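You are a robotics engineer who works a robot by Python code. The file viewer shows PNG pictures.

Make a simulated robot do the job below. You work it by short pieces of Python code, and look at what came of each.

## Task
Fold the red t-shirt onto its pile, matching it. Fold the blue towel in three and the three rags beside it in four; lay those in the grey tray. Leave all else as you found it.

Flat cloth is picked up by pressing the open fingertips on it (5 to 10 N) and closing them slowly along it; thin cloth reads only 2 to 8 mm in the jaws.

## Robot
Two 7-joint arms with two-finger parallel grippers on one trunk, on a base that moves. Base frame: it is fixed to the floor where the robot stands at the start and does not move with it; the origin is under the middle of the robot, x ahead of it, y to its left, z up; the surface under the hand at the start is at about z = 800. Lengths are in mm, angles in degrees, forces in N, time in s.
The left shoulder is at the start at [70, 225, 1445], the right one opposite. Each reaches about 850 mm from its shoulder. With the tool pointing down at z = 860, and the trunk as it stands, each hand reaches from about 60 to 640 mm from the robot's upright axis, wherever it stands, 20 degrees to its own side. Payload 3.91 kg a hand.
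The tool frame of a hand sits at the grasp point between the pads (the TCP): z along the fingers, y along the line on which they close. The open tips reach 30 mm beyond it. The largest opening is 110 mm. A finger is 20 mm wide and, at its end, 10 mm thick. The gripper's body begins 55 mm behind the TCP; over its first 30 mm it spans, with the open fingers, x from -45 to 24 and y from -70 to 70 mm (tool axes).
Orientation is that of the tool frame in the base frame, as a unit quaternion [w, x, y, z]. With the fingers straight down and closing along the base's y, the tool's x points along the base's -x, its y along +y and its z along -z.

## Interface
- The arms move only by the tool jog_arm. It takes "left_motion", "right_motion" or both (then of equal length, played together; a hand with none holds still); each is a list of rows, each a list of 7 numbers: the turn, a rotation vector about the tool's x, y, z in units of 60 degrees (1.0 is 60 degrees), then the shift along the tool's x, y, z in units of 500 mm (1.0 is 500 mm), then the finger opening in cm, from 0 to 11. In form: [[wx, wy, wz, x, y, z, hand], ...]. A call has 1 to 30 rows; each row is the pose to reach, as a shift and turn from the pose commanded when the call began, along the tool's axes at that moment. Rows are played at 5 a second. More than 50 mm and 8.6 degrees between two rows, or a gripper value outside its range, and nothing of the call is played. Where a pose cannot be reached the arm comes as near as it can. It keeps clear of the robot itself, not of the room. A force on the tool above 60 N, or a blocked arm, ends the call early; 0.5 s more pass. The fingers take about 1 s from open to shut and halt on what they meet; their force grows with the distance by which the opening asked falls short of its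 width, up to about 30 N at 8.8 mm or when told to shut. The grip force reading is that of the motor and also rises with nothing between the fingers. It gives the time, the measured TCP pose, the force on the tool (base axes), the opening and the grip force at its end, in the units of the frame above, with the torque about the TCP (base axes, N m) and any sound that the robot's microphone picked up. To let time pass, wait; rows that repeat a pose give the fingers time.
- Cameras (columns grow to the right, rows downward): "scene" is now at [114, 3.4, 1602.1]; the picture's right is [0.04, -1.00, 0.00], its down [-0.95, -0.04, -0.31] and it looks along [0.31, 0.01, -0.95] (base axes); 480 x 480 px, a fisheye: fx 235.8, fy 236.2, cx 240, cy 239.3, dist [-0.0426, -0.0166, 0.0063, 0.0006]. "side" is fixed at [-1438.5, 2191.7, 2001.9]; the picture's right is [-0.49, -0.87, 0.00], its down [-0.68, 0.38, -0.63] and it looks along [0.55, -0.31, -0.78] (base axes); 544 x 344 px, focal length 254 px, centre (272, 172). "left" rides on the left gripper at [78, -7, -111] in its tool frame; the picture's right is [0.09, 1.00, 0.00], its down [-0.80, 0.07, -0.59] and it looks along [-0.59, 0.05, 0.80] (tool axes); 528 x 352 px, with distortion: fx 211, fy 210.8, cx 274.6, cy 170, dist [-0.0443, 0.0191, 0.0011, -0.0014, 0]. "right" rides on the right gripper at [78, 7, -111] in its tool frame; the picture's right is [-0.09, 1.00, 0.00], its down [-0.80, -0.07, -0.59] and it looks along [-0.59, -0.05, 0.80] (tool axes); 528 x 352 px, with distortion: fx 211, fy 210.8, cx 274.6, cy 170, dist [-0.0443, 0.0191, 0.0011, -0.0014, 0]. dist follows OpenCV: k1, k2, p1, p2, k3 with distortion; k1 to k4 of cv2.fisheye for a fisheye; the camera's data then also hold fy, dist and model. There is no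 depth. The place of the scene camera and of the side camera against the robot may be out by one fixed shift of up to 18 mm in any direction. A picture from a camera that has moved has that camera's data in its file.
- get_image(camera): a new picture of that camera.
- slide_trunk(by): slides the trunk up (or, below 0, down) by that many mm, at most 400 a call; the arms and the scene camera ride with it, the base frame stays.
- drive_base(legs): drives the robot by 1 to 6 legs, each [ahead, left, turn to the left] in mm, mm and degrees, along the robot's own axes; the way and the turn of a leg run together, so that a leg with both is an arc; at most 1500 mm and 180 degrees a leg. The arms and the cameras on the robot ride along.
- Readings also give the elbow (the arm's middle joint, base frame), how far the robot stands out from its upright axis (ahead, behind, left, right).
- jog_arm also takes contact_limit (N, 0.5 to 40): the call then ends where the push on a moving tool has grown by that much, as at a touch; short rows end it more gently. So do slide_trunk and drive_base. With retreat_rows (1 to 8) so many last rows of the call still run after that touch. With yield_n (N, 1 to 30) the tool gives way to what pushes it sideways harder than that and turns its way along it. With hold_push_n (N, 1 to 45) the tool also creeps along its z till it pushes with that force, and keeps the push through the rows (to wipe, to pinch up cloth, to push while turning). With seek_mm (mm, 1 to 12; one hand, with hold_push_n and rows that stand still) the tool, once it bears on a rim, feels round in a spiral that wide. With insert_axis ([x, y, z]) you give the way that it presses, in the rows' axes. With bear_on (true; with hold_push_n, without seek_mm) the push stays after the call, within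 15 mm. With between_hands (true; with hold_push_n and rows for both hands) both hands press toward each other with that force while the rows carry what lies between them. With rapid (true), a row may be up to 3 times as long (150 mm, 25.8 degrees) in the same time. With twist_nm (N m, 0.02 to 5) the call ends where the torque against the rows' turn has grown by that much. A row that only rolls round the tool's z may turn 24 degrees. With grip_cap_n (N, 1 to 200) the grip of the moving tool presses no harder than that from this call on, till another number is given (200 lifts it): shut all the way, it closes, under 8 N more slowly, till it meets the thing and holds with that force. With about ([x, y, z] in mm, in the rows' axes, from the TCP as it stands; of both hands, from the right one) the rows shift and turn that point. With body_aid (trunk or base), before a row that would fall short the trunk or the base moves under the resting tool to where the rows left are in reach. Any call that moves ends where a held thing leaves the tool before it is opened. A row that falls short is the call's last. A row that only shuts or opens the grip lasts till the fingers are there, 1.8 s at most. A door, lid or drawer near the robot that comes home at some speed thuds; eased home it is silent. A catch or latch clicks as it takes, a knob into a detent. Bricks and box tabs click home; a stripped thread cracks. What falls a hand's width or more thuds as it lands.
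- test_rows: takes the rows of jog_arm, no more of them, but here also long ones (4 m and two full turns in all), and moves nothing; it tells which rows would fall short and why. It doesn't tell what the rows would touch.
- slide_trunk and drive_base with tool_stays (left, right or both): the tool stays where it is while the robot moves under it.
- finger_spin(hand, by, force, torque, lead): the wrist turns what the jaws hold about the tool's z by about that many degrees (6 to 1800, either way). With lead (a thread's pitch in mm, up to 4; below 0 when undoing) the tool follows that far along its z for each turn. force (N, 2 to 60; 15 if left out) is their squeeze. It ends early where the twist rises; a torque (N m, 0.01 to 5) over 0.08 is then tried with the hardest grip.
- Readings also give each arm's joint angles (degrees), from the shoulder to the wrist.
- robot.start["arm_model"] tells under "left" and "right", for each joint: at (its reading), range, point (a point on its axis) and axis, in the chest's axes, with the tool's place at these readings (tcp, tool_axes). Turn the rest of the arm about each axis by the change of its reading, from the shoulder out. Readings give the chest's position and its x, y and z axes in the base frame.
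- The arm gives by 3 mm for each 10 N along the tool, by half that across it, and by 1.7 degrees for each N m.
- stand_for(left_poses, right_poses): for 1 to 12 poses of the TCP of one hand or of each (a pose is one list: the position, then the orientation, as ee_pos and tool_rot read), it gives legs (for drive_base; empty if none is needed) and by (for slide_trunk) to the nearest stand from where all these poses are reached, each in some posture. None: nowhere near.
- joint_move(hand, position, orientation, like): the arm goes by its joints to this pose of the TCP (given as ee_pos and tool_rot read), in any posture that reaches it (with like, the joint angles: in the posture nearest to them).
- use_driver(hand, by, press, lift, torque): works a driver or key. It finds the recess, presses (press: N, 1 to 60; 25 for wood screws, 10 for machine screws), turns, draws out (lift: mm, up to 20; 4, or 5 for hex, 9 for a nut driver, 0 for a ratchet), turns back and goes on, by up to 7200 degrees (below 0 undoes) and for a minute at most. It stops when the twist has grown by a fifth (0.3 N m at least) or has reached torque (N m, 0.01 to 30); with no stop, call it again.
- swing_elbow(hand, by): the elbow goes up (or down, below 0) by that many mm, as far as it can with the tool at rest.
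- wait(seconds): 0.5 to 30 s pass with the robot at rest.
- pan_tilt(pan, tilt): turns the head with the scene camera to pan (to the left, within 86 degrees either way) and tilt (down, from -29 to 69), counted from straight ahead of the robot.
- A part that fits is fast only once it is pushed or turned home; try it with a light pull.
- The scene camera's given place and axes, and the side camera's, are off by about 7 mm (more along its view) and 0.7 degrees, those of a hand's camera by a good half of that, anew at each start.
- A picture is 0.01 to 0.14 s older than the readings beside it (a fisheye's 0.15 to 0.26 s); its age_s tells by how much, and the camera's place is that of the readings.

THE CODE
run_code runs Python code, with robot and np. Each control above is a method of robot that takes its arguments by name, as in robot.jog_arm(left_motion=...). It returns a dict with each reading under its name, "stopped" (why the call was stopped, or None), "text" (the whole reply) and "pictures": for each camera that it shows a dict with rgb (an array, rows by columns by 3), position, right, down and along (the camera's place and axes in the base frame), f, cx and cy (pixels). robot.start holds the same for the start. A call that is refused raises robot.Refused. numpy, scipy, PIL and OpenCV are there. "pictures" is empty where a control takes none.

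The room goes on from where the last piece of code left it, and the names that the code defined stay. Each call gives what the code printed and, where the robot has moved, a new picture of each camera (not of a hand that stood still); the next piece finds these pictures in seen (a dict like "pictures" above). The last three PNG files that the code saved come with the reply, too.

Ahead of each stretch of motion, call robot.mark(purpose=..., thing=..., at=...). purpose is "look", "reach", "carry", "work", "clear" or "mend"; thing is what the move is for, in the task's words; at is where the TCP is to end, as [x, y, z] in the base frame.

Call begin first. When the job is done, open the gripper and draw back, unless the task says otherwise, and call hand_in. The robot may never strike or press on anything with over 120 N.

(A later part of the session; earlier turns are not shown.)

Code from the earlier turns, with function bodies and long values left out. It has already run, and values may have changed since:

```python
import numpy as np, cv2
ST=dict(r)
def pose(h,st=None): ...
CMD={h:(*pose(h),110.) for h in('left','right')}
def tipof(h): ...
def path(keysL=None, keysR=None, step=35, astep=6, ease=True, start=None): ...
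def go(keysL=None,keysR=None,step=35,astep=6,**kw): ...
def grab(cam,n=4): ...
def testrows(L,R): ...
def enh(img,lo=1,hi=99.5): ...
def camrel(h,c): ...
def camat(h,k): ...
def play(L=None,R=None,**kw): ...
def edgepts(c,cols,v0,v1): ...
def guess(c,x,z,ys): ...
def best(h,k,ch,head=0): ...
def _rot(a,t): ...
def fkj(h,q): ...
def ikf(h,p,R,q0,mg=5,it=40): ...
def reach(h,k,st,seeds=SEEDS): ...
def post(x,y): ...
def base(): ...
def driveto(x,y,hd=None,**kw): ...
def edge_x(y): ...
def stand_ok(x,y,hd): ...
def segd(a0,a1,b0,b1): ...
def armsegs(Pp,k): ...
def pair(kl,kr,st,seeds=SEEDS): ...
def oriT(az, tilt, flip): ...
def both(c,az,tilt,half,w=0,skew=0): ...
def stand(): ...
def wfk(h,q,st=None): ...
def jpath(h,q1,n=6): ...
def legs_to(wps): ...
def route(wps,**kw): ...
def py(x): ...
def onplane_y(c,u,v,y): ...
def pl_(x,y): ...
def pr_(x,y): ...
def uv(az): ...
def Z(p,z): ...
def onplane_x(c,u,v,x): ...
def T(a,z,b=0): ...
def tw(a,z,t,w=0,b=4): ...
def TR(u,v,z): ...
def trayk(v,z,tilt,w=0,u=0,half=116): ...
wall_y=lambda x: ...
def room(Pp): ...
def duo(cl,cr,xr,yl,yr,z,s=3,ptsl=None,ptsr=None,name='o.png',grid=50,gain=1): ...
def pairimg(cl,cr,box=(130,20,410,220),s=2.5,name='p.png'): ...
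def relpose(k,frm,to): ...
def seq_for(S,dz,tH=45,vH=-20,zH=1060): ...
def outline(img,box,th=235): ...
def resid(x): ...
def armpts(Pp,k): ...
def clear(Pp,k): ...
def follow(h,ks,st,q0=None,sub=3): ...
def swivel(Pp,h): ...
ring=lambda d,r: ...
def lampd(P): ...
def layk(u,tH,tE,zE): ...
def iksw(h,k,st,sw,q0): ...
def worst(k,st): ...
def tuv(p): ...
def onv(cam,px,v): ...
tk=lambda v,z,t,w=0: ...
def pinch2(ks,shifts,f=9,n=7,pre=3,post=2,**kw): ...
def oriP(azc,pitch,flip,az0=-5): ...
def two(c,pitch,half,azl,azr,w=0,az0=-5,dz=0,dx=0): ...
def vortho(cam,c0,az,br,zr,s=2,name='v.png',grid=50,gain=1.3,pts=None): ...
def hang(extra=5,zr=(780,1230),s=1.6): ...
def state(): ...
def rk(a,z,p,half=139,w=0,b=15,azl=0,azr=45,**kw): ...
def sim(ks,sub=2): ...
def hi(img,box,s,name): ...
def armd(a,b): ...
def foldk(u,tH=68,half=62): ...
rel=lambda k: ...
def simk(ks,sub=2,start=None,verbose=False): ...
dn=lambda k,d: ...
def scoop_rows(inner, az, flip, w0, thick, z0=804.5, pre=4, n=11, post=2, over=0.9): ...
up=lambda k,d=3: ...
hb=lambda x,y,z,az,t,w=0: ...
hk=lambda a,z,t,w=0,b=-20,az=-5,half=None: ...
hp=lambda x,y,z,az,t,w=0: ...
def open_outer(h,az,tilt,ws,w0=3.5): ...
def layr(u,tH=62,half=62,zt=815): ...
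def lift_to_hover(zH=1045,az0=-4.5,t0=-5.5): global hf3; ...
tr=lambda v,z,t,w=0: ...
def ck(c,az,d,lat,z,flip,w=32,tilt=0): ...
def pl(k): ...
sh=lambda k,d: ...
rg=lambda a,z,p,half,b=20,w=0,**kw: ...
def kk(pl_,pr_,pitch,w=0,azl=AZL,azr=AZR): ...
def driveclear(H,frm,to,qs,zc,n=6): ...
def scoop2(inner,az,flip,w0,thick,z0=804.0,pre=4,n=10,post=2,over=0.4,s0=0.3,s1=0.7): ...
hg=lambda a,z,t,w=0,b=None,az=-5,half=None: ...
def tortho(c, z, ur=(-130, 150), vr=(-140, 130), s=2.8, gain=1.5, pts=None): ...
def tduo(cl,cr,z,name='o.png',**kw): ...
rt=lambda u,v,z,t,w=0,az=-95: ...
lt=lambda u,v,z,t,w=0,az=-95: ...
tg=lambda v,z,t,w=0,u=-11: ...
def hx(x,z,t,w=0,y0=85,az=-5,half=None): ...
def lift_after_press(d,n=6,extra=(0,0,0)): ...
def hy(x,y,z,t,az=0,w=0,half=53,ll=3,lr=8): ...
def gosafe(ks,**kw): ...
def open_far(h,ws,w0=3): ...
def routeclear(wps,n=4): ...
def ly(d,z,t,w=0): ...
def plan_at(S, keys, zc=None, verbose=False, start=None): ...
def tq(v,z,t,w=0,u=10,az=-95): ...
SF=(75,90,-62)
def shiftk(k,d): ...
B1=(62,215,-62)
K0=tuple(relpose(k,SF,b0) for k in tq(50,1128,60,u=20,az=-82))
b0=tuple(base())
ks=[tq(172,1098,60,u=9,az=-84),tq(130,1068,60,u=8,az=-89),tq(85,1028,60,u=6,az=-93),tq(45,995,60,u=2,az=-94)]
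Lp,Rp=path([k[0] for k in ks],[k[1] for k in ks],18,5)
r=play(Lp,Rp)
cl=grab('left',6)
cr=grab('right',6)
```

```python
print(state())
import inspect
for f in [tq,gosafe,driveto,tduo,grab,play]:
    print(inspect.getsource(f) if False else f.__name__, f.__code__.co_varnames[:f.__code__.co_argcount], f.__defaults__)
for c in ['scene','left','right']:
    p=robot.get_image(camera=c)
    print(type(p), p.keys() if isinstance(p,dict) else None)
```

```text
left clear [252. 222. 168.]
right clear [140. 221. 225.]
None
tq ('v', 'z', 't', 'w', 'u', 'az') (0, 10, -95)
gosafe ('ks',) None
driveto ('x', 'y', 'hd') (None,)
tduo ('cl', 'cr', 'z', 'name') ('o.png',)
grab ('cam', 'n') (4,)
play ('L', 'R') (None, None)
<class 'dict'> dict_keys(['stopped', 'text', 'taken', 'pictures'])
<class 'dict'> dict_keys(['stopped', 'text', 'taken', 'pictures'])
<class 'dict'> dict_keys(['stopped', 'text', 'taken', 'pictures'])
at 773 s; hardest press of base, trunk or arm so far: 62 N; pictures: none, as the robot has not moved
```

```python
from PIL import Image
ims=[]
for c in ['scene','left','right']:
    p=robot.get_image(camera=c)['pictures'][c]
    im=Image.fromarray(p['rgb']); im=im.resize((im.width*2,im.height*2),Image.LANCZOS); im.save(f'{c}.png')
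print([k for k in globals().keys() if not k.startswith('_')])
```

```text
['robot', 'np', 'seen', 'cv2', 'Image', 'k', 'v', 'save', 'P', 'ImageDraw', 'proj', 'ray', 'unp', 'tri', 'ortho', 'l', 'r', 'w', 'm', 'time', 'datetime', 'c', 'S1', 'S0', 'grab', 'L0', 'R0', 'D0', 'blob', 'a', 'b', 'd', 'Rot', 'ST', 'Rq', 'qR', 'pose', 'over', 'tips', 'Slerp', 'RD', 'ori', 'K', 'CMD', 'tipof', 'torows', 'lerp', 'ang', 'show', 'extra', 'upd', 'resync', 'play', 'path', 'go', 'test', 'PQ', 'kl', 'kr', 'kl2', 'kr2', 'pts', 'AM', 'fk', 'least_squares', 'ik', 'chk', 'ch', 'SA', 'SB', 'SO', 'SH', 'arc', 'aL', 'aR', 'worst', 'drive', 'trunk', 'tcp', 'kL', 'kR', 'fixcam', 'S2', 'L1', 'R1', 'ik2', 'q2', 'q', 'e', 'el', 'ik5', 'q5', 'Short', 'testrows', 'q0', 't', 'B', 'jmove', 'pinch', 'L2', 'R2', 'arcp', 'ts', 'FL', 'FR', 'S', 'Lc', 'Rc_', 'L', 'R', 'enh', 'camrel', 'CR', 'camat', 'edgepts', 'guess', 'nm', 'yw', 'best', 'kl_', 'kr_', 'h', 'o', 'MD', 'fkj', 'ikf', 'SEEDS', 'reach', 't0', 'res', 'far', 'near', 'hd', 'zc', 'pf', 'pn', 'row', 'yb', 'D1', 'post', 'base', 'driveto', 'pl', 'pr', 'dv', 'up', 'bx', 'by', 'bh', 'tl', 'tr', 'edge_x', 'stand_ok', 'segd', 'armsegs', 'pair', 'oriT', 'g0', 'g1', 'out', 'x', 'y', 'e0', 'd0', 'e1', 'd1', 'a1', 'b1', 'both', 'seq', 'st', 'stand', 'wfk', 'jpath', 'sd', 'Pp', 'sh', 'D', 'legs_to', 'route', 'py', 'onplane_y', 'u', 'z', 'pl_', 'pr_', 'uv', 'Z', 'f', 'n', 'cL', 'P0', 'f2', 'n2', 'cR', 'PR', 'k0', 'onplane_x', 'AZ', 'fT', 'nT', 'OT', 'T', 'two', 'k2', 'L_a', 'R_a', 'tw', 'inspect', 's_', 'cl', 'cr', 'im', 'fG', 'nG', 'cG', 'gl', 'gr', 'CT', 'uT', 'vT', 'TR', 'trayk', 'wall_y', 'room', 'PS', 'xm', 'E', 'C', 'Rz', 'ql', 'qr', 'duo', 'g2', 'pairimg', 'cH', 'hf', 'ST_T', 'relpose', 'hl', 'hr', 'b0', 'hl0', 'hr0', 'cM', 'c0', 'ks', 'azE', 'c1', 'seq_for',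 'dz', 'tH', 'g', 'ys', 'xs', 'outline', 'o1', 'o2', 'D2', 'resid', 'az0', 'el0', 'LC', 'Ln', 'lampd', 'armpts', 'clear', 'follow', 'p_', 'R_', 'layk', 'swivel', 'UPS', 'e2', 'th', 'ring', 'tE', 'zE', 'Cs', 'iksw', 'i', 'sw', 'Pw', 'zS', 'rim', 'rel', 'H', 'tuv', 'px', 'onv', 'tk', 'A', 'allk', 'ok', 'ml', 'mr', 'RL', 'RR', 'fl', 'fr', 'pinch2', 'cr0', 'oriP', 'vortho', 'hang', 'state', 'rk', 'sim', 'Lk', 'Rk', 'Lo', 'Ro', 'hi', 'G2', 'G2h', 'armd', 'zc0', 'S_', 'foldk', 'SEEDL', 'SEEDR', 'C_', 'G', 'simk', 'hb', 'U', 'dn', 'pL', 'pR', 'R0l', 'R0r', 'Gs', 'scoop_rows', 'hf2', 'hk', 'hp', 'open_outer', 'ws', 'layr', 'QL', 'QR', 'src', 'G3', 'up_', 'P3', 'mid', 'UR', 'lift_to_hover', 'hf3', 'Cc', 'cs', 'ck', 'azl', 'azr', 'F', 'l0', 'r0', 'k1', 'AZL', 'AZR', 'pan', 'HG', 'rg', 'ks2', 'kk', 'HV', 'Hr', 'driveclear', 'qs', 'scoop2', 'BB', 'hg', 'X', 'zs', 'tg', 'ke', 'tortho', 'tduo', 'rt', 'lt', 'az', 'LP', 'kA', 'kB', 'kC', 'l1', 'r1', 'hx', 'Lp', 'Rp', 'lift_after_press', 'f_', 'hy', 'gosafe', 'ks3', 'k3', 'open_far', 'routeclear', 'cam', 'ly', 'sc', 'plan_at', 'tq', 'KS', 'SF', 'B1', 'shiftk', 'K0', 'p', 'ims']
at 773 s; hardest press of base, trunk or arm so far: 62 N; pictures: scene.png, left.png, right.png
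```

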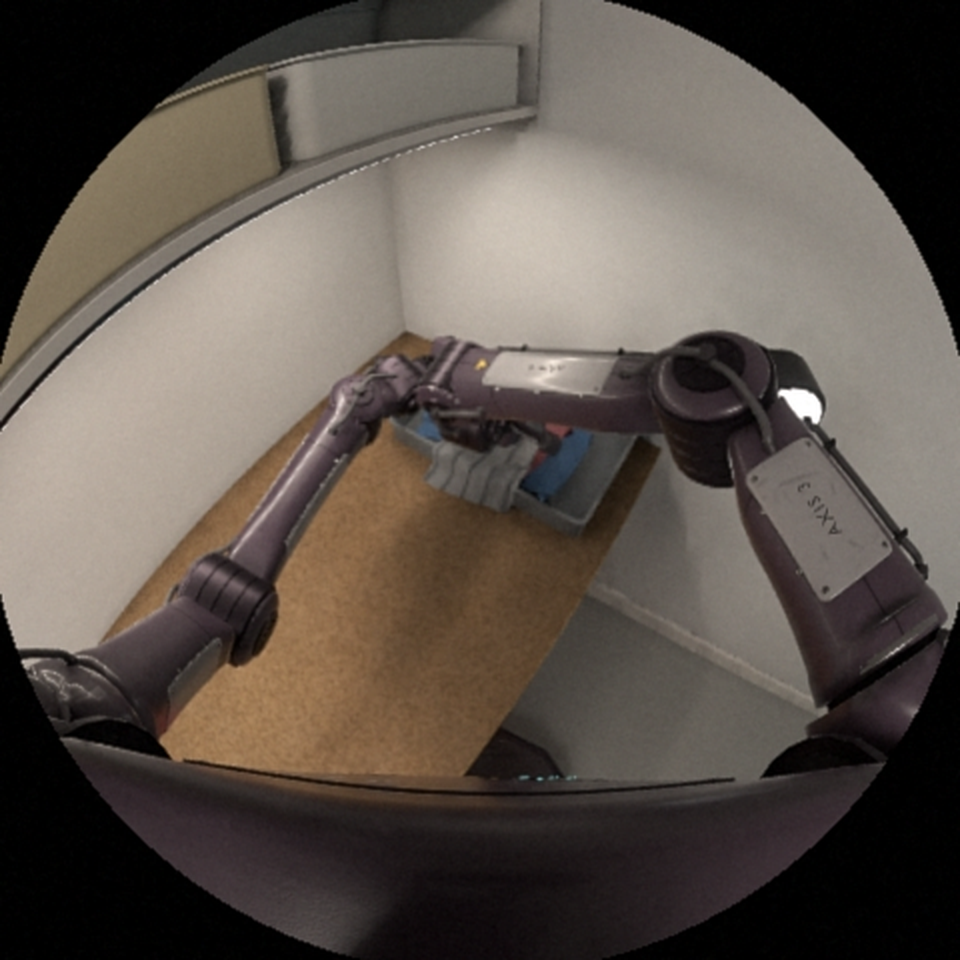

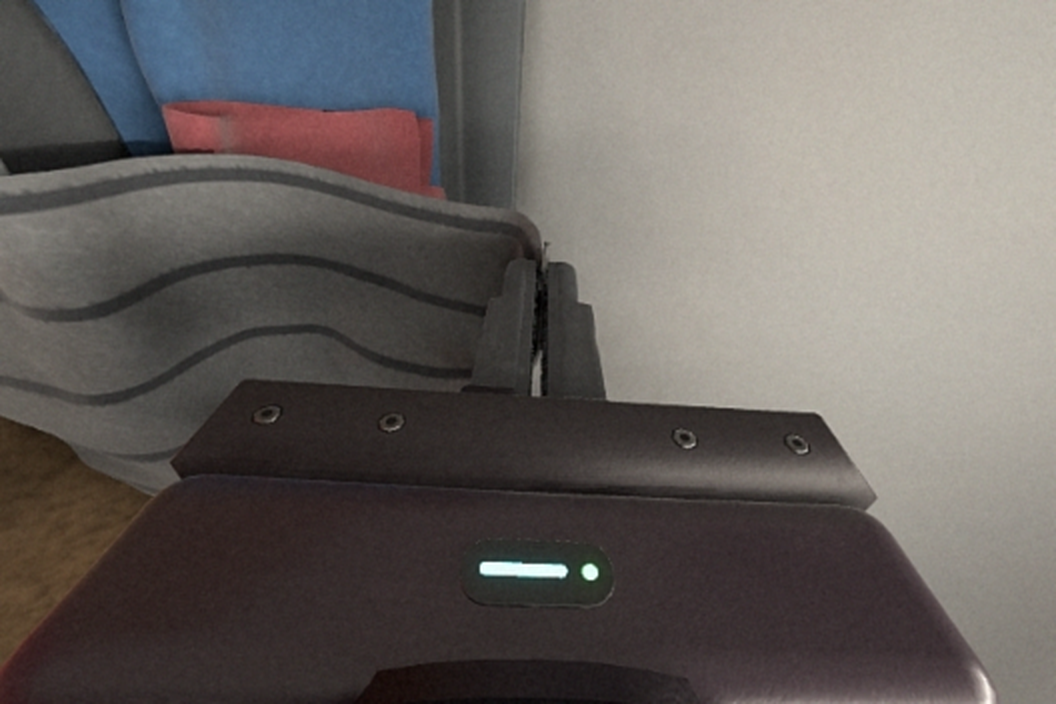

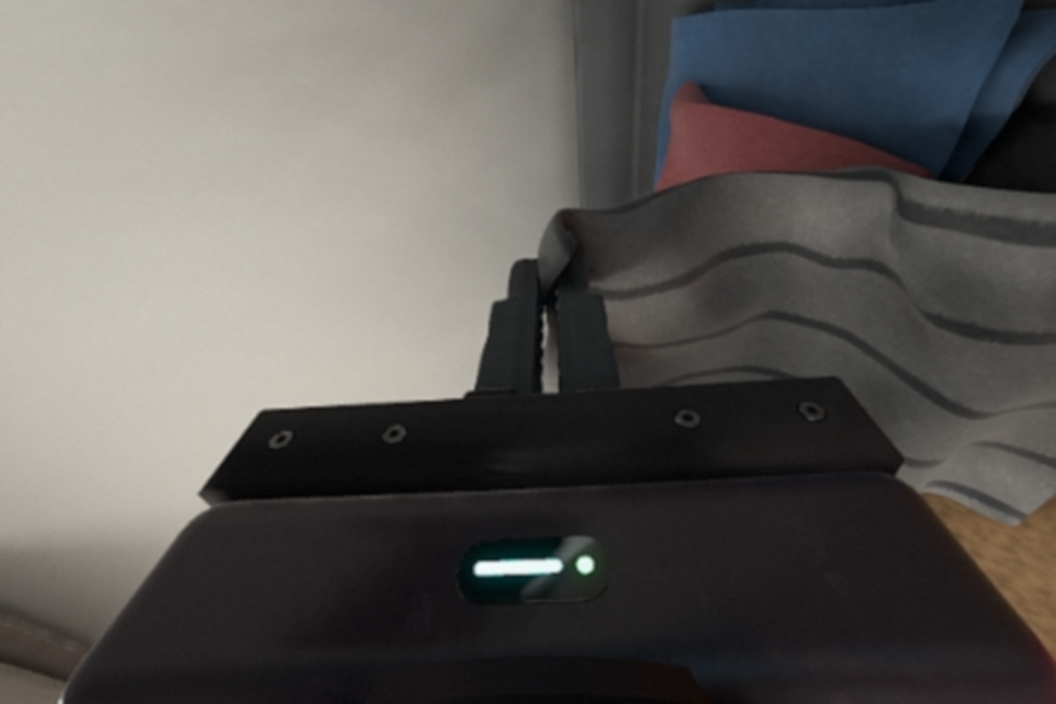

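```python
print(base() if callable(base) else base)
print(tuv(tipof(CMD['left'])) if False else '')
robot.mark(purpose='carry',thing='grey rag',at=list(map(float,TR(2,-80,995))) if True else None)
driveto(68,88,-61.3)
state()
def snap(scale=2,cams=('scene','left','right')):
    for c in cams:
        p=robot.get_image(camera=c)['pictures'][c]
        im=Image.fromarray(p['rgb']); im=im.resize((im.width*scale,im.height*scale),Image.LANCZOS); im.save(f'{c}.png')
snap()
```

```text
(68.7, 210.7, np.float64(-61.32049112680674))

left clear [237. 100. 159.]
right clear [ 98.  99. 220.]
at 776 s; hardest press of base, trunk or arm so far: 62 N; pictures: scene, right, left, side, scene.png, left.png, right.png
```

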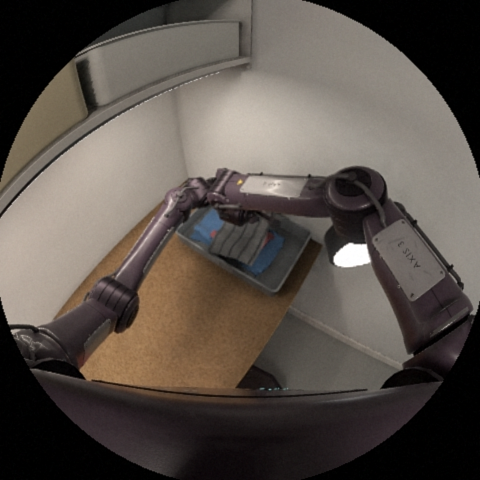

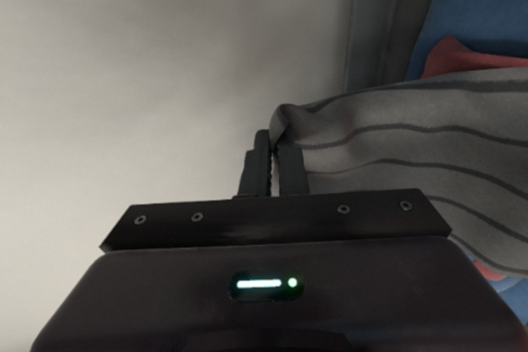

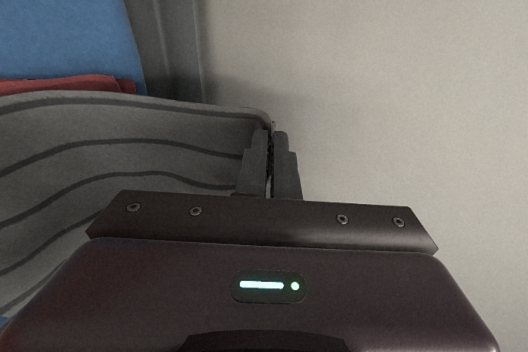

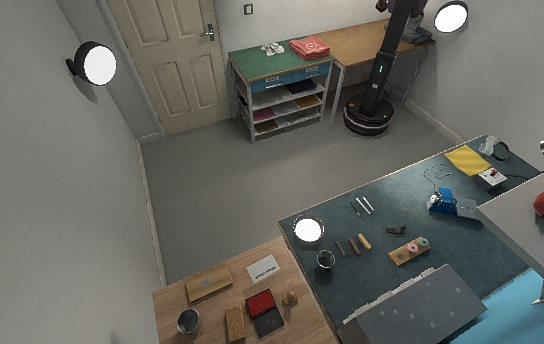

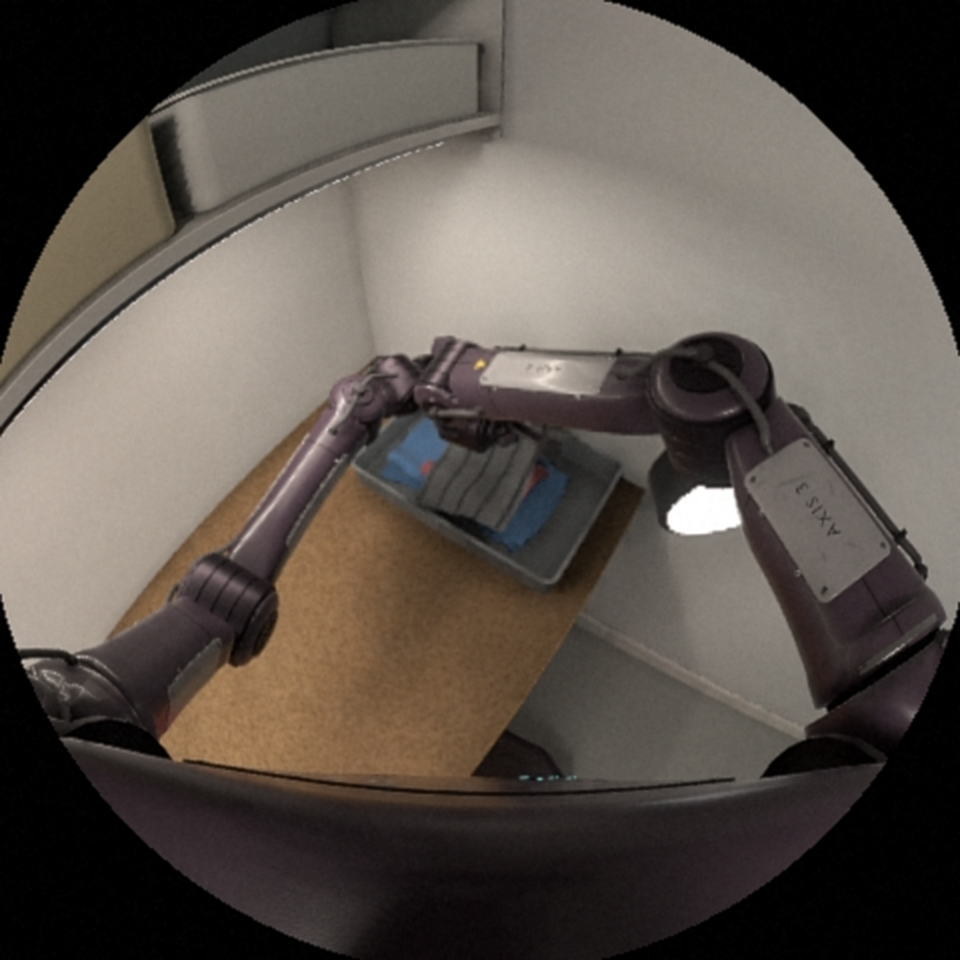

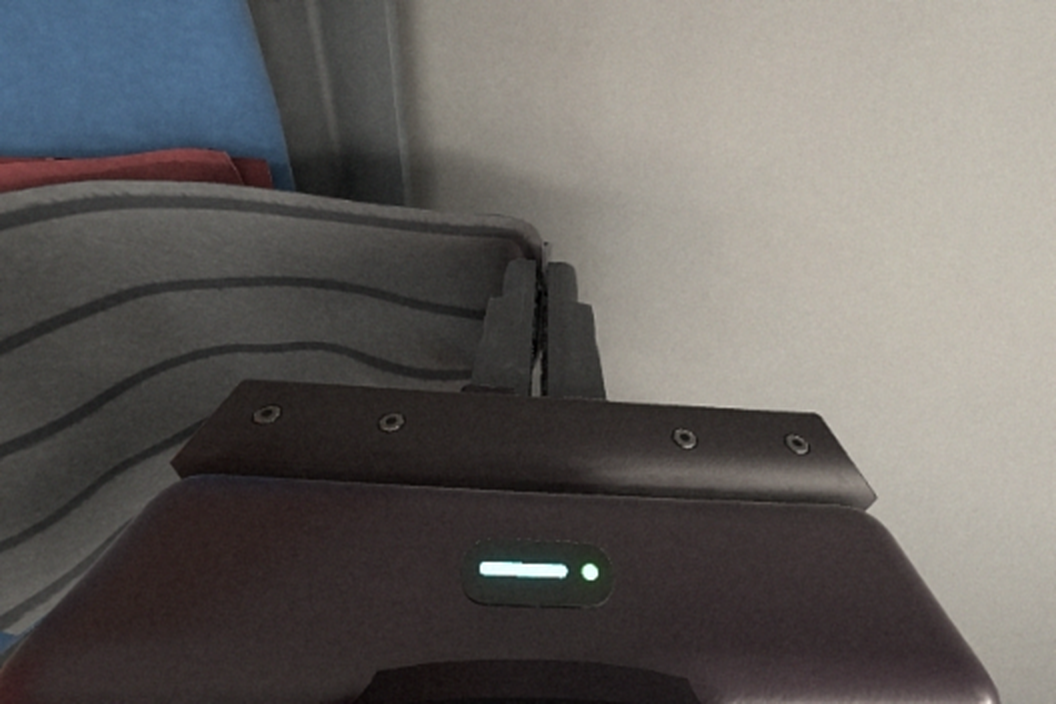

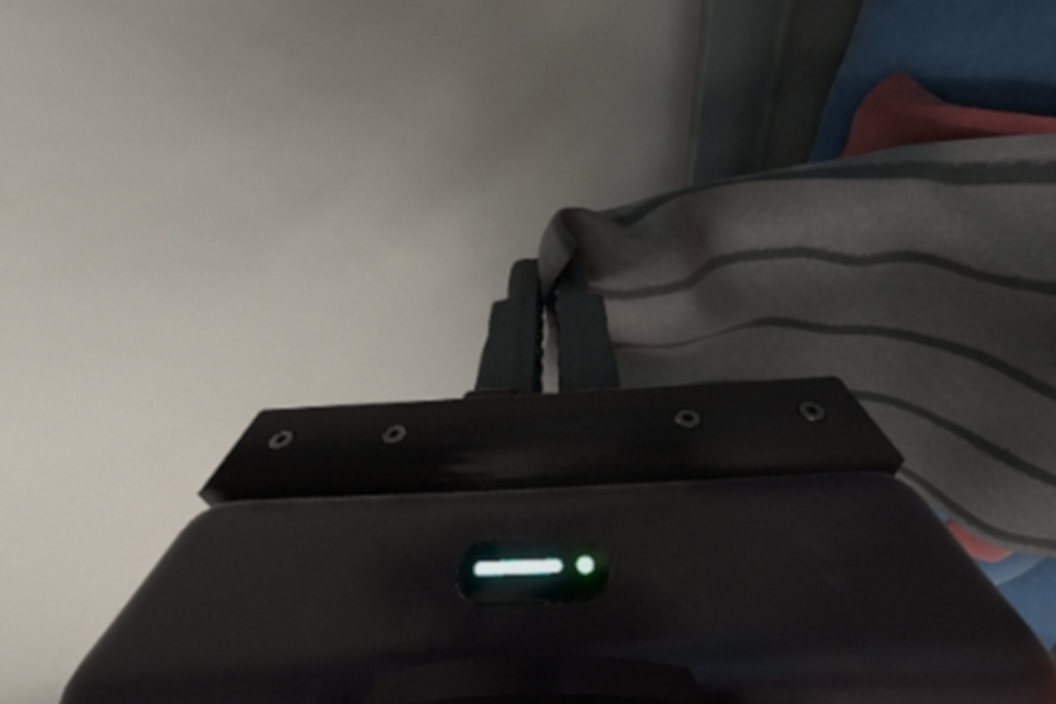

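```python
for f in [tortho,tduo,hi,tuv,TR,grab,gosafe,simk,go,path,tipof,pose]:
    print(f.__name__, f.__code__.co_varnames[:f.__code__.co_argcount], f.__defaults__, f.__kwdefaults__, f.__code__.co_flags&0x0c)
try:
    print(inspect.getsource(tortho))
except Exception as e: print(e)
cs=grab('scene',8)
a=cs['rgb']
im=Image.fromarray(np.clip(a,0,255).astype(np.uint8)).crop((165,185,325,305)).resize((1280,960),Image.BICUBIC)
im=Image.fromarray(np.clip(np.array(im)*1.7,0,255).astype(np.uint8)); im.save('a.png')
print(CMD)
```

```text
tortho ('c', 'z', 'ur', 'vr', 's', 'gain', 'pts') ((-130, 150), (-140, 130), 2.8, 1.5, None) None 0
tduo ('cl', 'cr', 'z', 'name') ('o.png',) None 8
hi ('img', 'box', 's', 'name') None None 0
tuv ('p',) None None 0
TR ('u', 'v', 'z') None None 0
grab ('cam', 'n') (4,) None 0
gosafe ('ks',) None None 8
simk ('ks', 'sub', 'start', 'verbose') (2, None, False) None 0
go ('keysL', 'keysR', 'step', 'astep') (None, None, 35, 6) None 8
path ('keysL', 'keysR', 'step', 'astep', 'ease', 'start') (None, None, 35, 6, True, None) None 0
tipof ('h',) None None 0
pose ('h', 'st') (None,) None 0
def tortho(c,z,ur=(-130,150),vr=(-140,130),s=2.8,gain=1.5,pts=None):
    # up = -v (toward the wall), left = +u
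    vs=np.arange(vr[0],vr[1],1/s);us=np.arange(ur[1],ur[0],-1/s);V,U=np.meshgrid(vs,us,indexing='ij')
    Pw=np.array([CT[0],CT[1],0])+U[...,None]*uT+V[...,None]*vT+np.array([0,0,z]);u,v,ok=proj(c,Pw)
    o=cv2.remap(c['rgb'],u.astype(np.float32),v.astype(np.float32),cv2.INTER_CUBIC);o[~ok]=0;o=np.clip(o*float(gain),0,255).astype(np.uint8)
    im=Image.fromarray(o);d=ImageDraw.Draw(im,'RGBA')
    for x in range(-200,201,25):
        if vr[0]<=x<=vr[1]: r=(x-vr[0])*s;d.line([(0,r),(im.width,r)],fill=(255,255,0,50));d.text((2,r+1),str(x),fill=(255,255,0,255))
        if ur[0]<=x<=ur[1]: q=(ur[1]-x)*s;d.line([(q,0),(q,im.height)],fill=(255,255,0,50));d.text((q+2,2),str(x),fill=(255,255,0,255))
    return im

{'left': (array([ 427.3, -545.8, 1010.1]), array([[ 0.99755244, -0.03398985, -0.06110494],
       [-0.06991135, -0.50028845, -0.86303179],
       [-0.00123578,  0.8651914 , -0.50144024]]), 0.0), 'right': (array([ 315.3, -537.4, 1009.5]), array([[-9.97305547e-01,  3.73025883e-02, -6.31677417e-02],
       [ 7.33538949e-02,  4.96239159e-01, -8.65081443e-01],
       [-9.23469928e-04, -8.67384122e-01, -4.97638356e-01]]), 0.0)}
at 776 s; hardest press of base, trunk or arm so far: 62 N; pictures: a.png
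```

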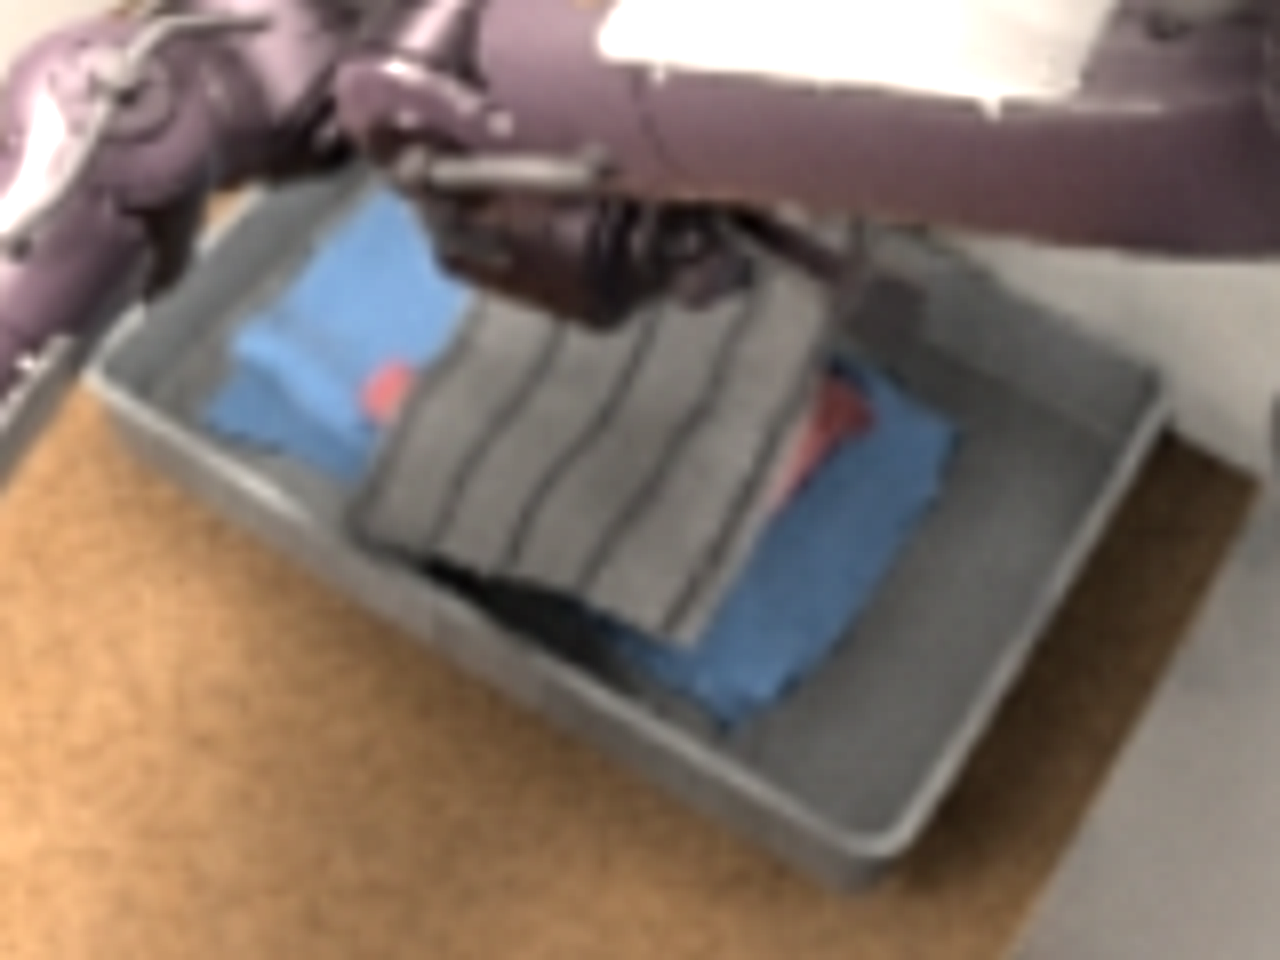

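```python
i1=tortho(cs,830,ur=(-220,220),vr=(-150,190),s=2.2,gain=1.7); i2=tortho(cs,858,ur=(-220,220),vr=(-150,190),s=2.2,gain=1.7)
i1.save('a.png'); i2.save('b.png')
print(tuv(tipof('left')),tuv(tipof('right')))
```

```text
[ 67.4 -76.1 995.1] [-45.  -77.6 994.6]
at 776 s; hardest press of base, trunk or arm so far: 62 N; pictures: a.png, b.png
```

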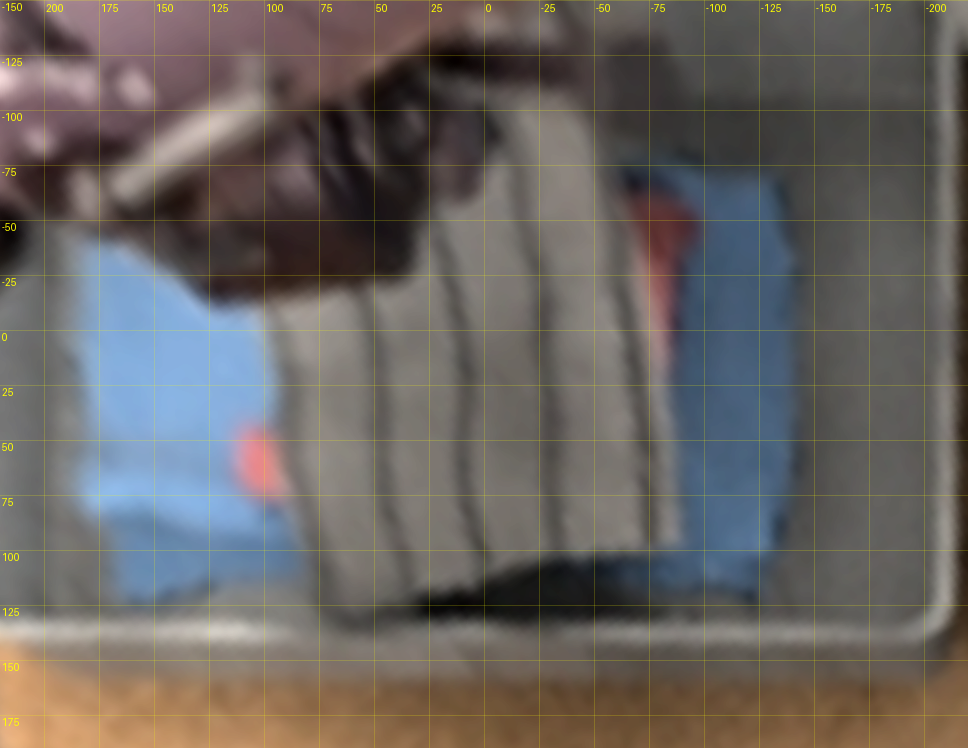

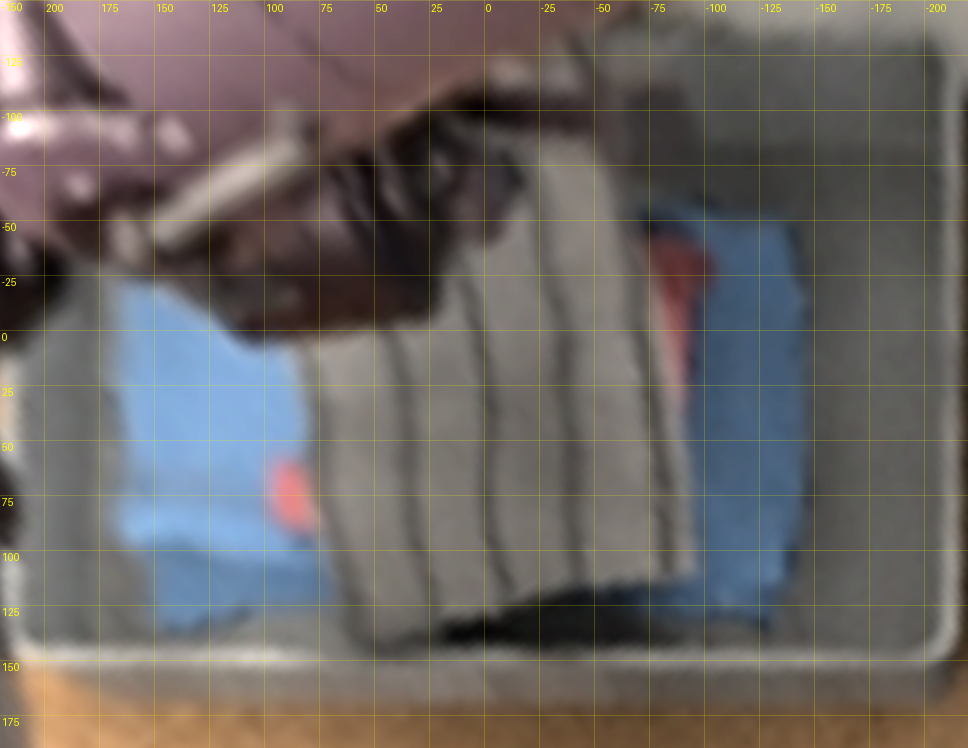

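```python
ks=[(lt(66.5,-104,998,60),rt(-46.5,-94,995,60))]
simk(ks)
robot.mark(purpose='work',thing='grey rag',at=[float(x) for x in ks[-1][0][0]])
gosafe(ks,step=20)
cs=grab('scene',8);cl=grab('left');cr=grab('right')
tortho(cs,830,ur=(-220,220),vr=(-150,190),s=2.2,gain=1.7).save('a.png')
tduo(cl,cr,835,name='b.png',ur=(-150,150),vr=(-140,160),s=2.2)
```

```text
every row is in reach
left err 0.1 clear [228.  72. 156.] q4 45 end [ 44.   1. -27.  45. -22. -20. -71.] [ 398.  -60. 1161.]
right err 0.2 clear [ 96.  82. 223.] q4 46 end [  81.   -6. -122.   47.  -64.  -46.   94.] [  86. -309. 1308.]
arms 111
stopped None
at 777 s; hardest press of base, trunk or arm so far: 62 N; pictures: scene, right, left, side, a.png, b.png
```

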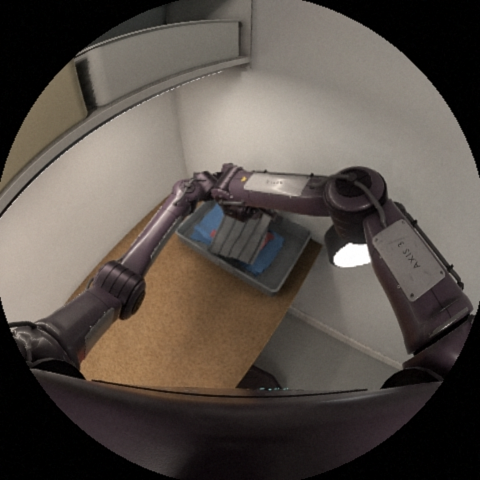

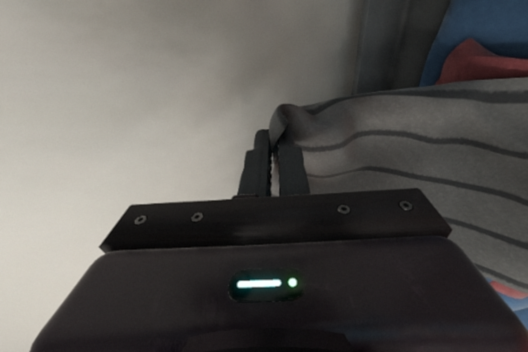

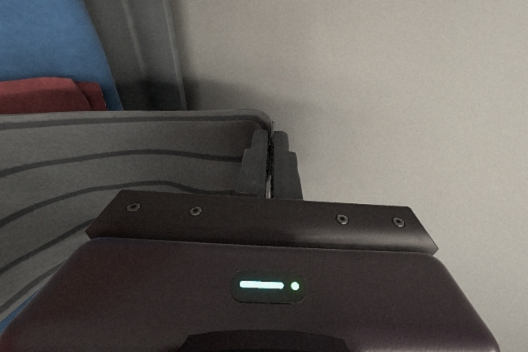

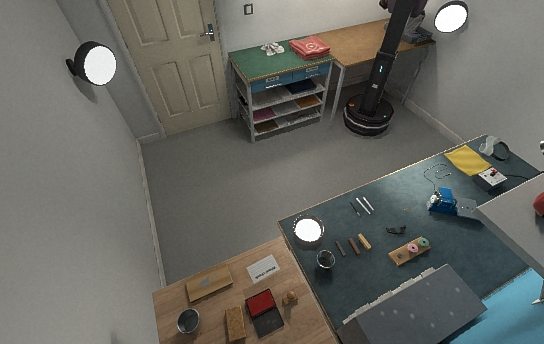

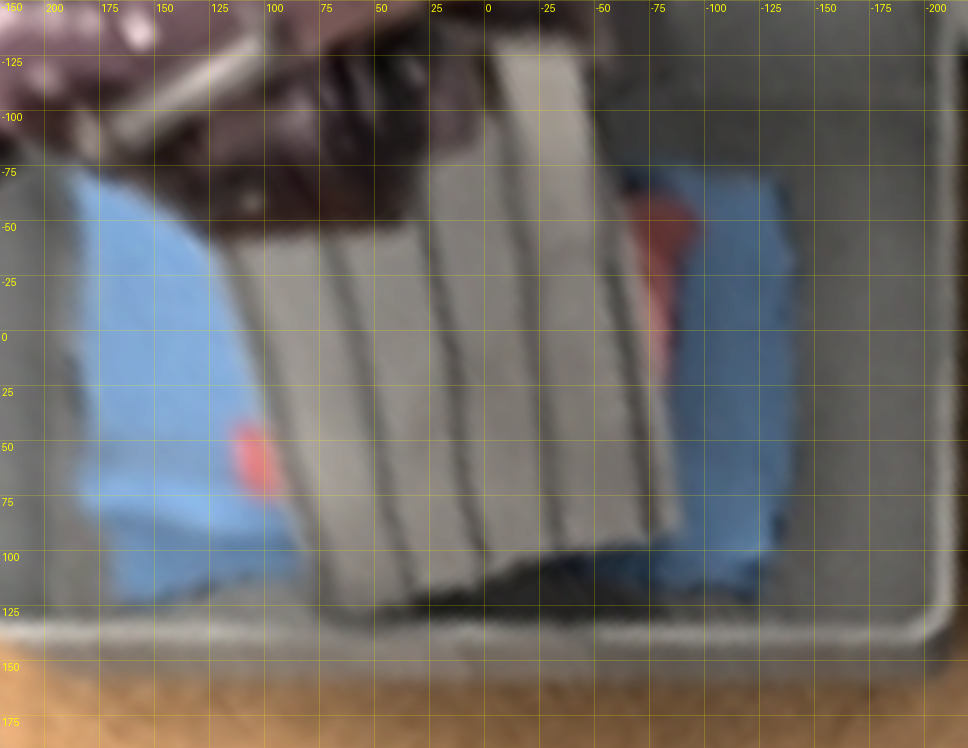

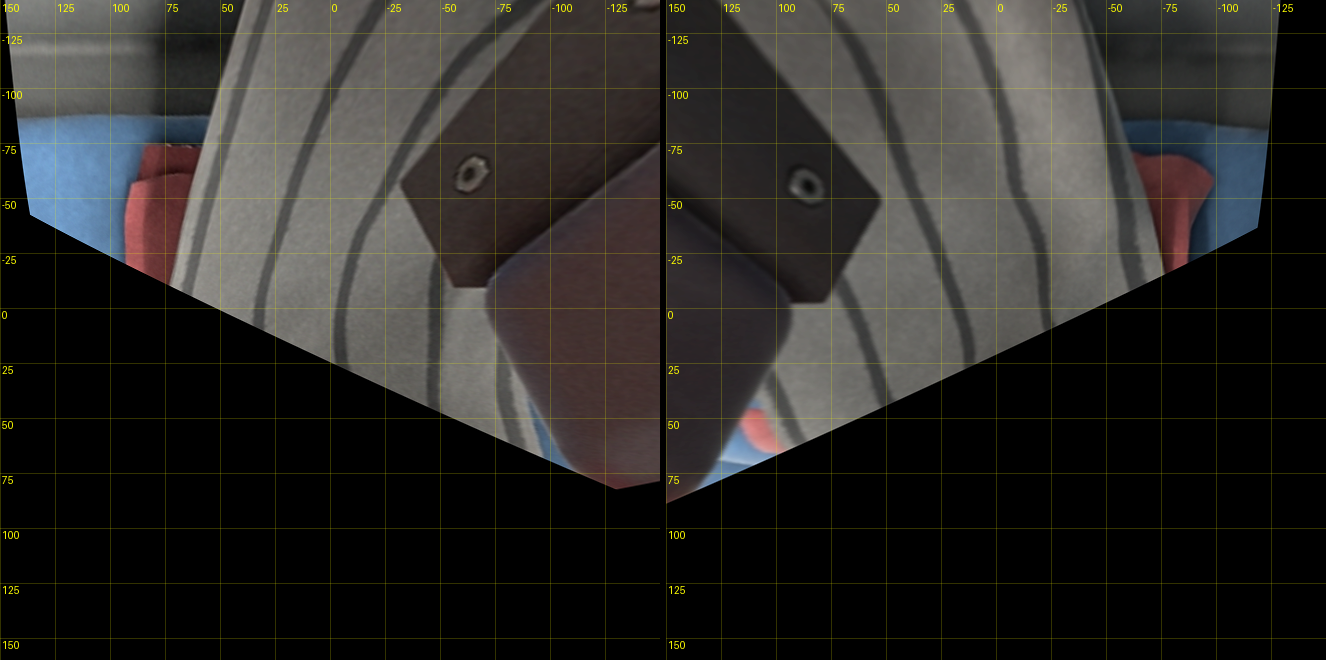

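```python
cs=grab('scene',16)
a=cs['rgb']
im=Image.fromarray(np.clip(a,0,255).astype(np.uint8)).crop((195,230,275,290)).resize((1280,960),Image.LANCZOS)
im=Image.fromarray(np.clip(np.array(im)*1.9,0,255).astype(np.uint8)); im.save('a.png')
print(ST['left_ft_force'],ST['right_ft_force'],[ (k,ST[k]) for k in ST if 'open' in k or 'grip' in k])
```

```text
[-3.3, 2.4, -1.0] [4.0, 2.9, 2.4] []
at 777 s; hardest press of base, trunk or arm so far: 62 N; pictures: a.png
```

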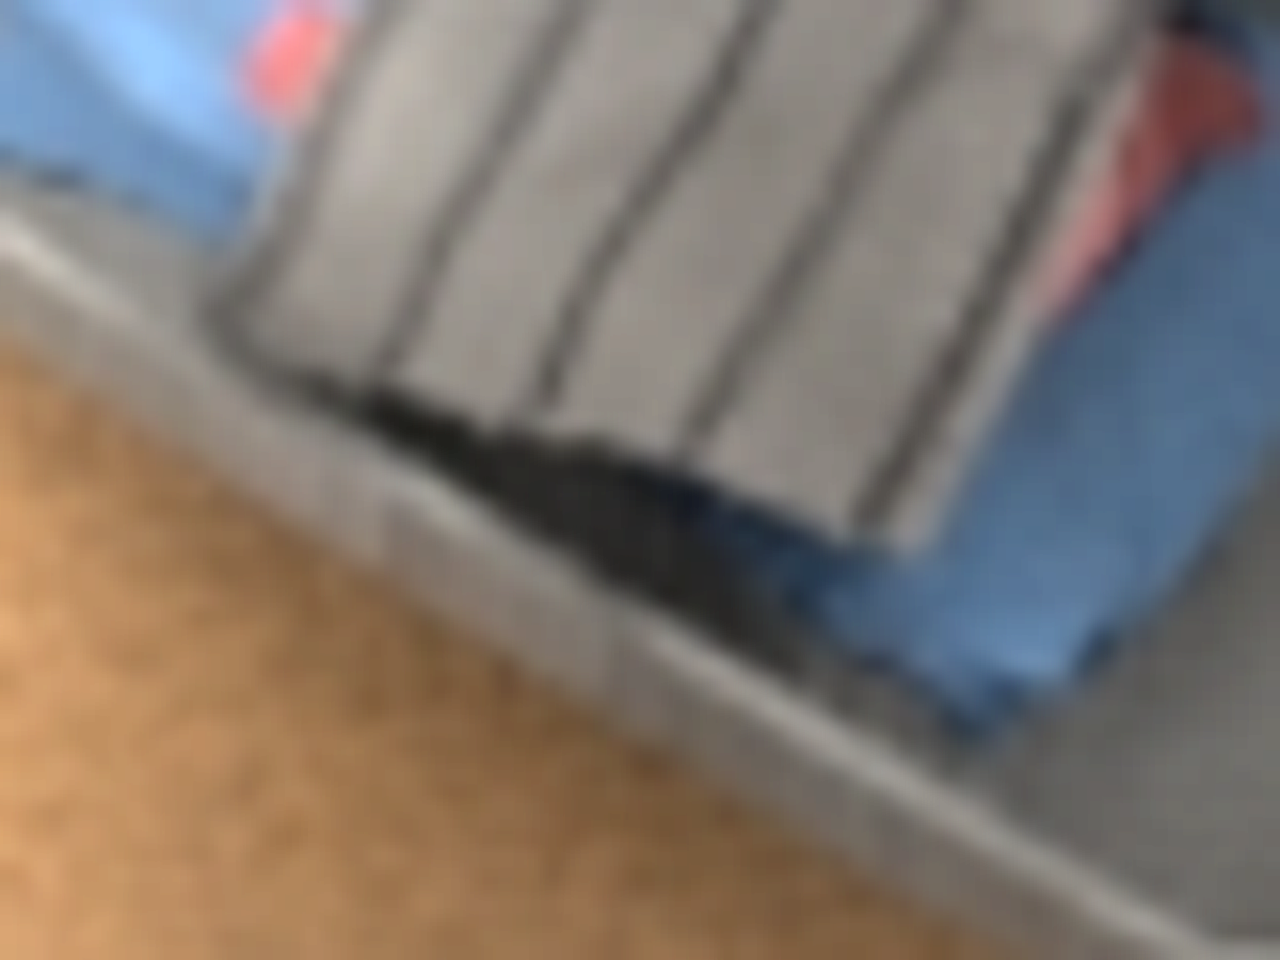

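```python
ks=[(lt(66.5,-100,1022,60),rt(-46.5,-92,1006,60))]
simk(ks)
gosafe(ks,step=15)
def lookT(z=830):
    global cs,cl,cr
    cs=grab('scene',8);cl=grab('left');cr=grab('right')
    tortho(cs,z,ur=(-220,220),vr=(-150,190),s=2.2,gain=1.7).save('a.png')
    print(ST['left_ft_force'],ST['right_ft_force'],tuv(tipof('left')),tuv(tipof('right')))
lookT()
print(ST.keys())
```

```text
every row is in reach
left err 0.3 clear [226.  72. 156.] q4 44 end [ 43.   2. -27.  51. -24. -24. -69.] [ 403.  -53. 1158.]
right err 0.2 clear [ 95.  82. 213.] q4 46 end [  82.   -6. -121.   48.  -66.  -46.   94.] [  83. -312. 1315.]
arms 112
stopped None
[-5.2, 1.3, -2.0] [5.6, 2.7, 2.1] [  65.8  -99.2 1021.1] [ -45.4  -92.2 1007. ]
dict_keys(['stopped', 'text', 't', 'left_ee_pos', 'left_tool_rot', 'left_ft_force', 'left_ft_torque', 'left_width', 'left_grasp_force', 'left_joint angles', 'left_elbow', 'right_ee_pos', 'right_tool_rot', 'right_ft_force', 'right_ft_torque', 'right_width', 'right_grasp_force', 'right_joint angles', 'right_elbow', 'trunk travel left (down, up)', 'robot x, y, heading', 'stands out', 'chest position', 'chest axes', 'head pan, tilt', 'pictures', "left joints allow a turn about the tool's z of", "right joints allow a turn about the tool's z of", 'left hand out of reach, approached as far as the arm can', 'left_mean force', 'right_mean force', 'the left upper arm leant on something, up to 63 N', 'hardest press of base, trunk or arm so far', 'stops so far', 'stopped in row 5 (left hand)', 'stopped in row 8 (right hand)', 'right hand out of reach, approached as far as the arm can', 'stopped in row 10 (right hand)', 'stopped in leg 1'])
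at 778 s; hardest press of base, trunk or arm so far: 62 N; pictures: scene, right, left, side, a.png
```

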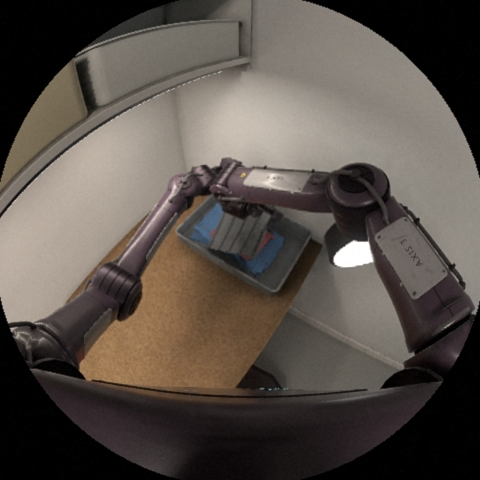

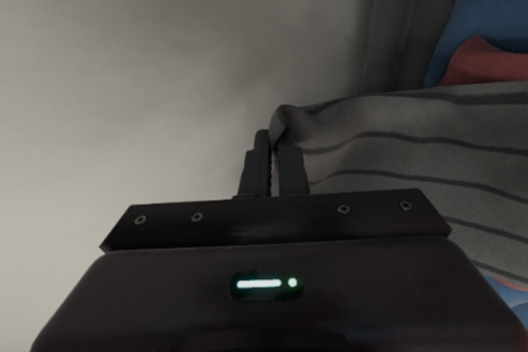

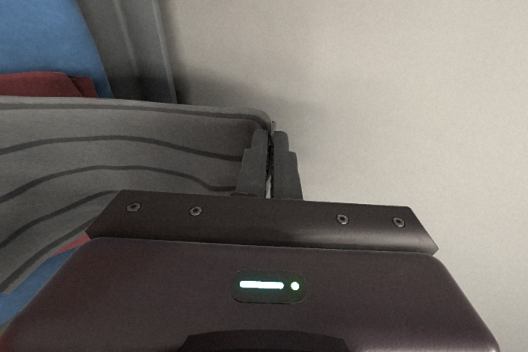

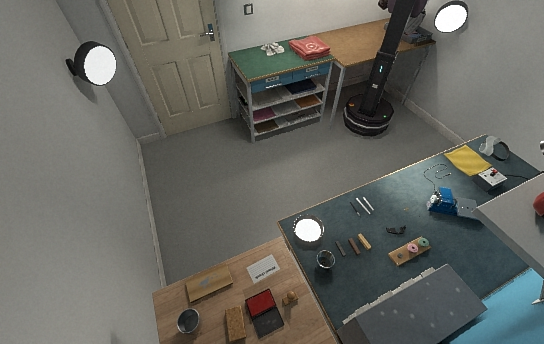

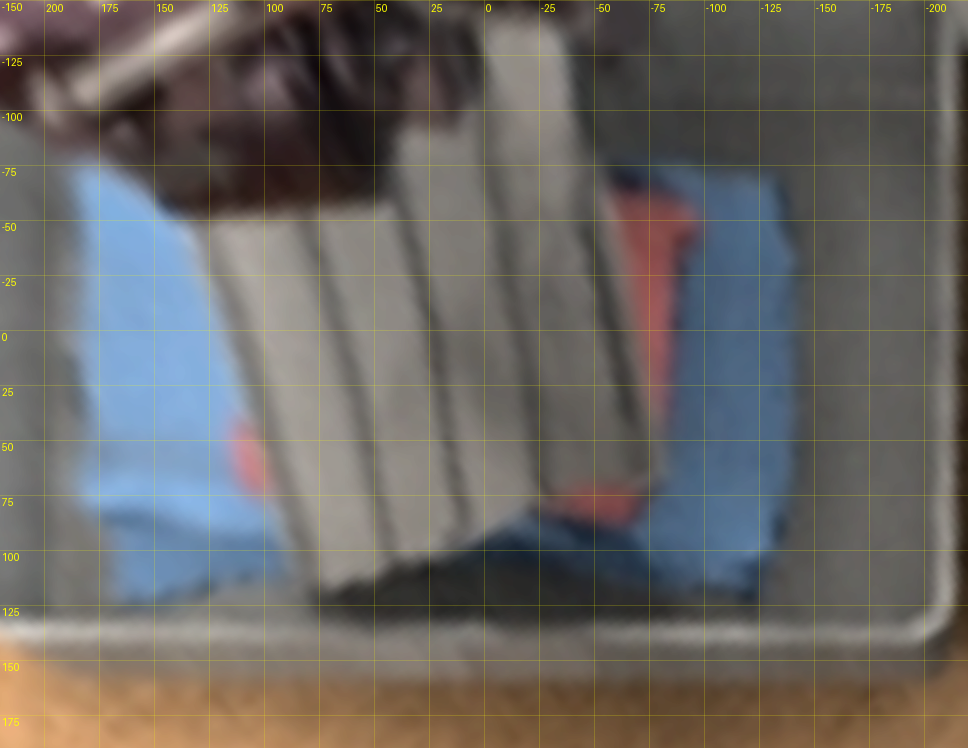

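```python
cs=grab('scene',16)
a=cs['rgb']
im=Image.fromarray(np.clip(a,0,255).astype(np.uint8)).crop((195,220,285,287)).resize((1260,938),Image.LANCZOS)
im=Image.fromarray(np.clip(np.array(im)*2.2,0,255).astype(np.uint8)); im.save('a.png')
def big(c,box,s,g,name):
    im=Image.fromarray(np.clip(c['rgb']*float(g),0,255).astype(np.uint8)).crop(box); im.resize((int(im.width*s),int(im.height*s)),Image.LANCZOS).save(name)
big(cl,(0,60,330,352),3,1.8,'b.png');big(cr,(220,60,528,352),3,1.8,'c.png')
print(ST['left_width'],ST['right_width'])
```

```text
2.7 5.1
at 778 s; hardest press of base, trunk or arm so far: 62 N; pictures: a.png, b.png, c.png
```

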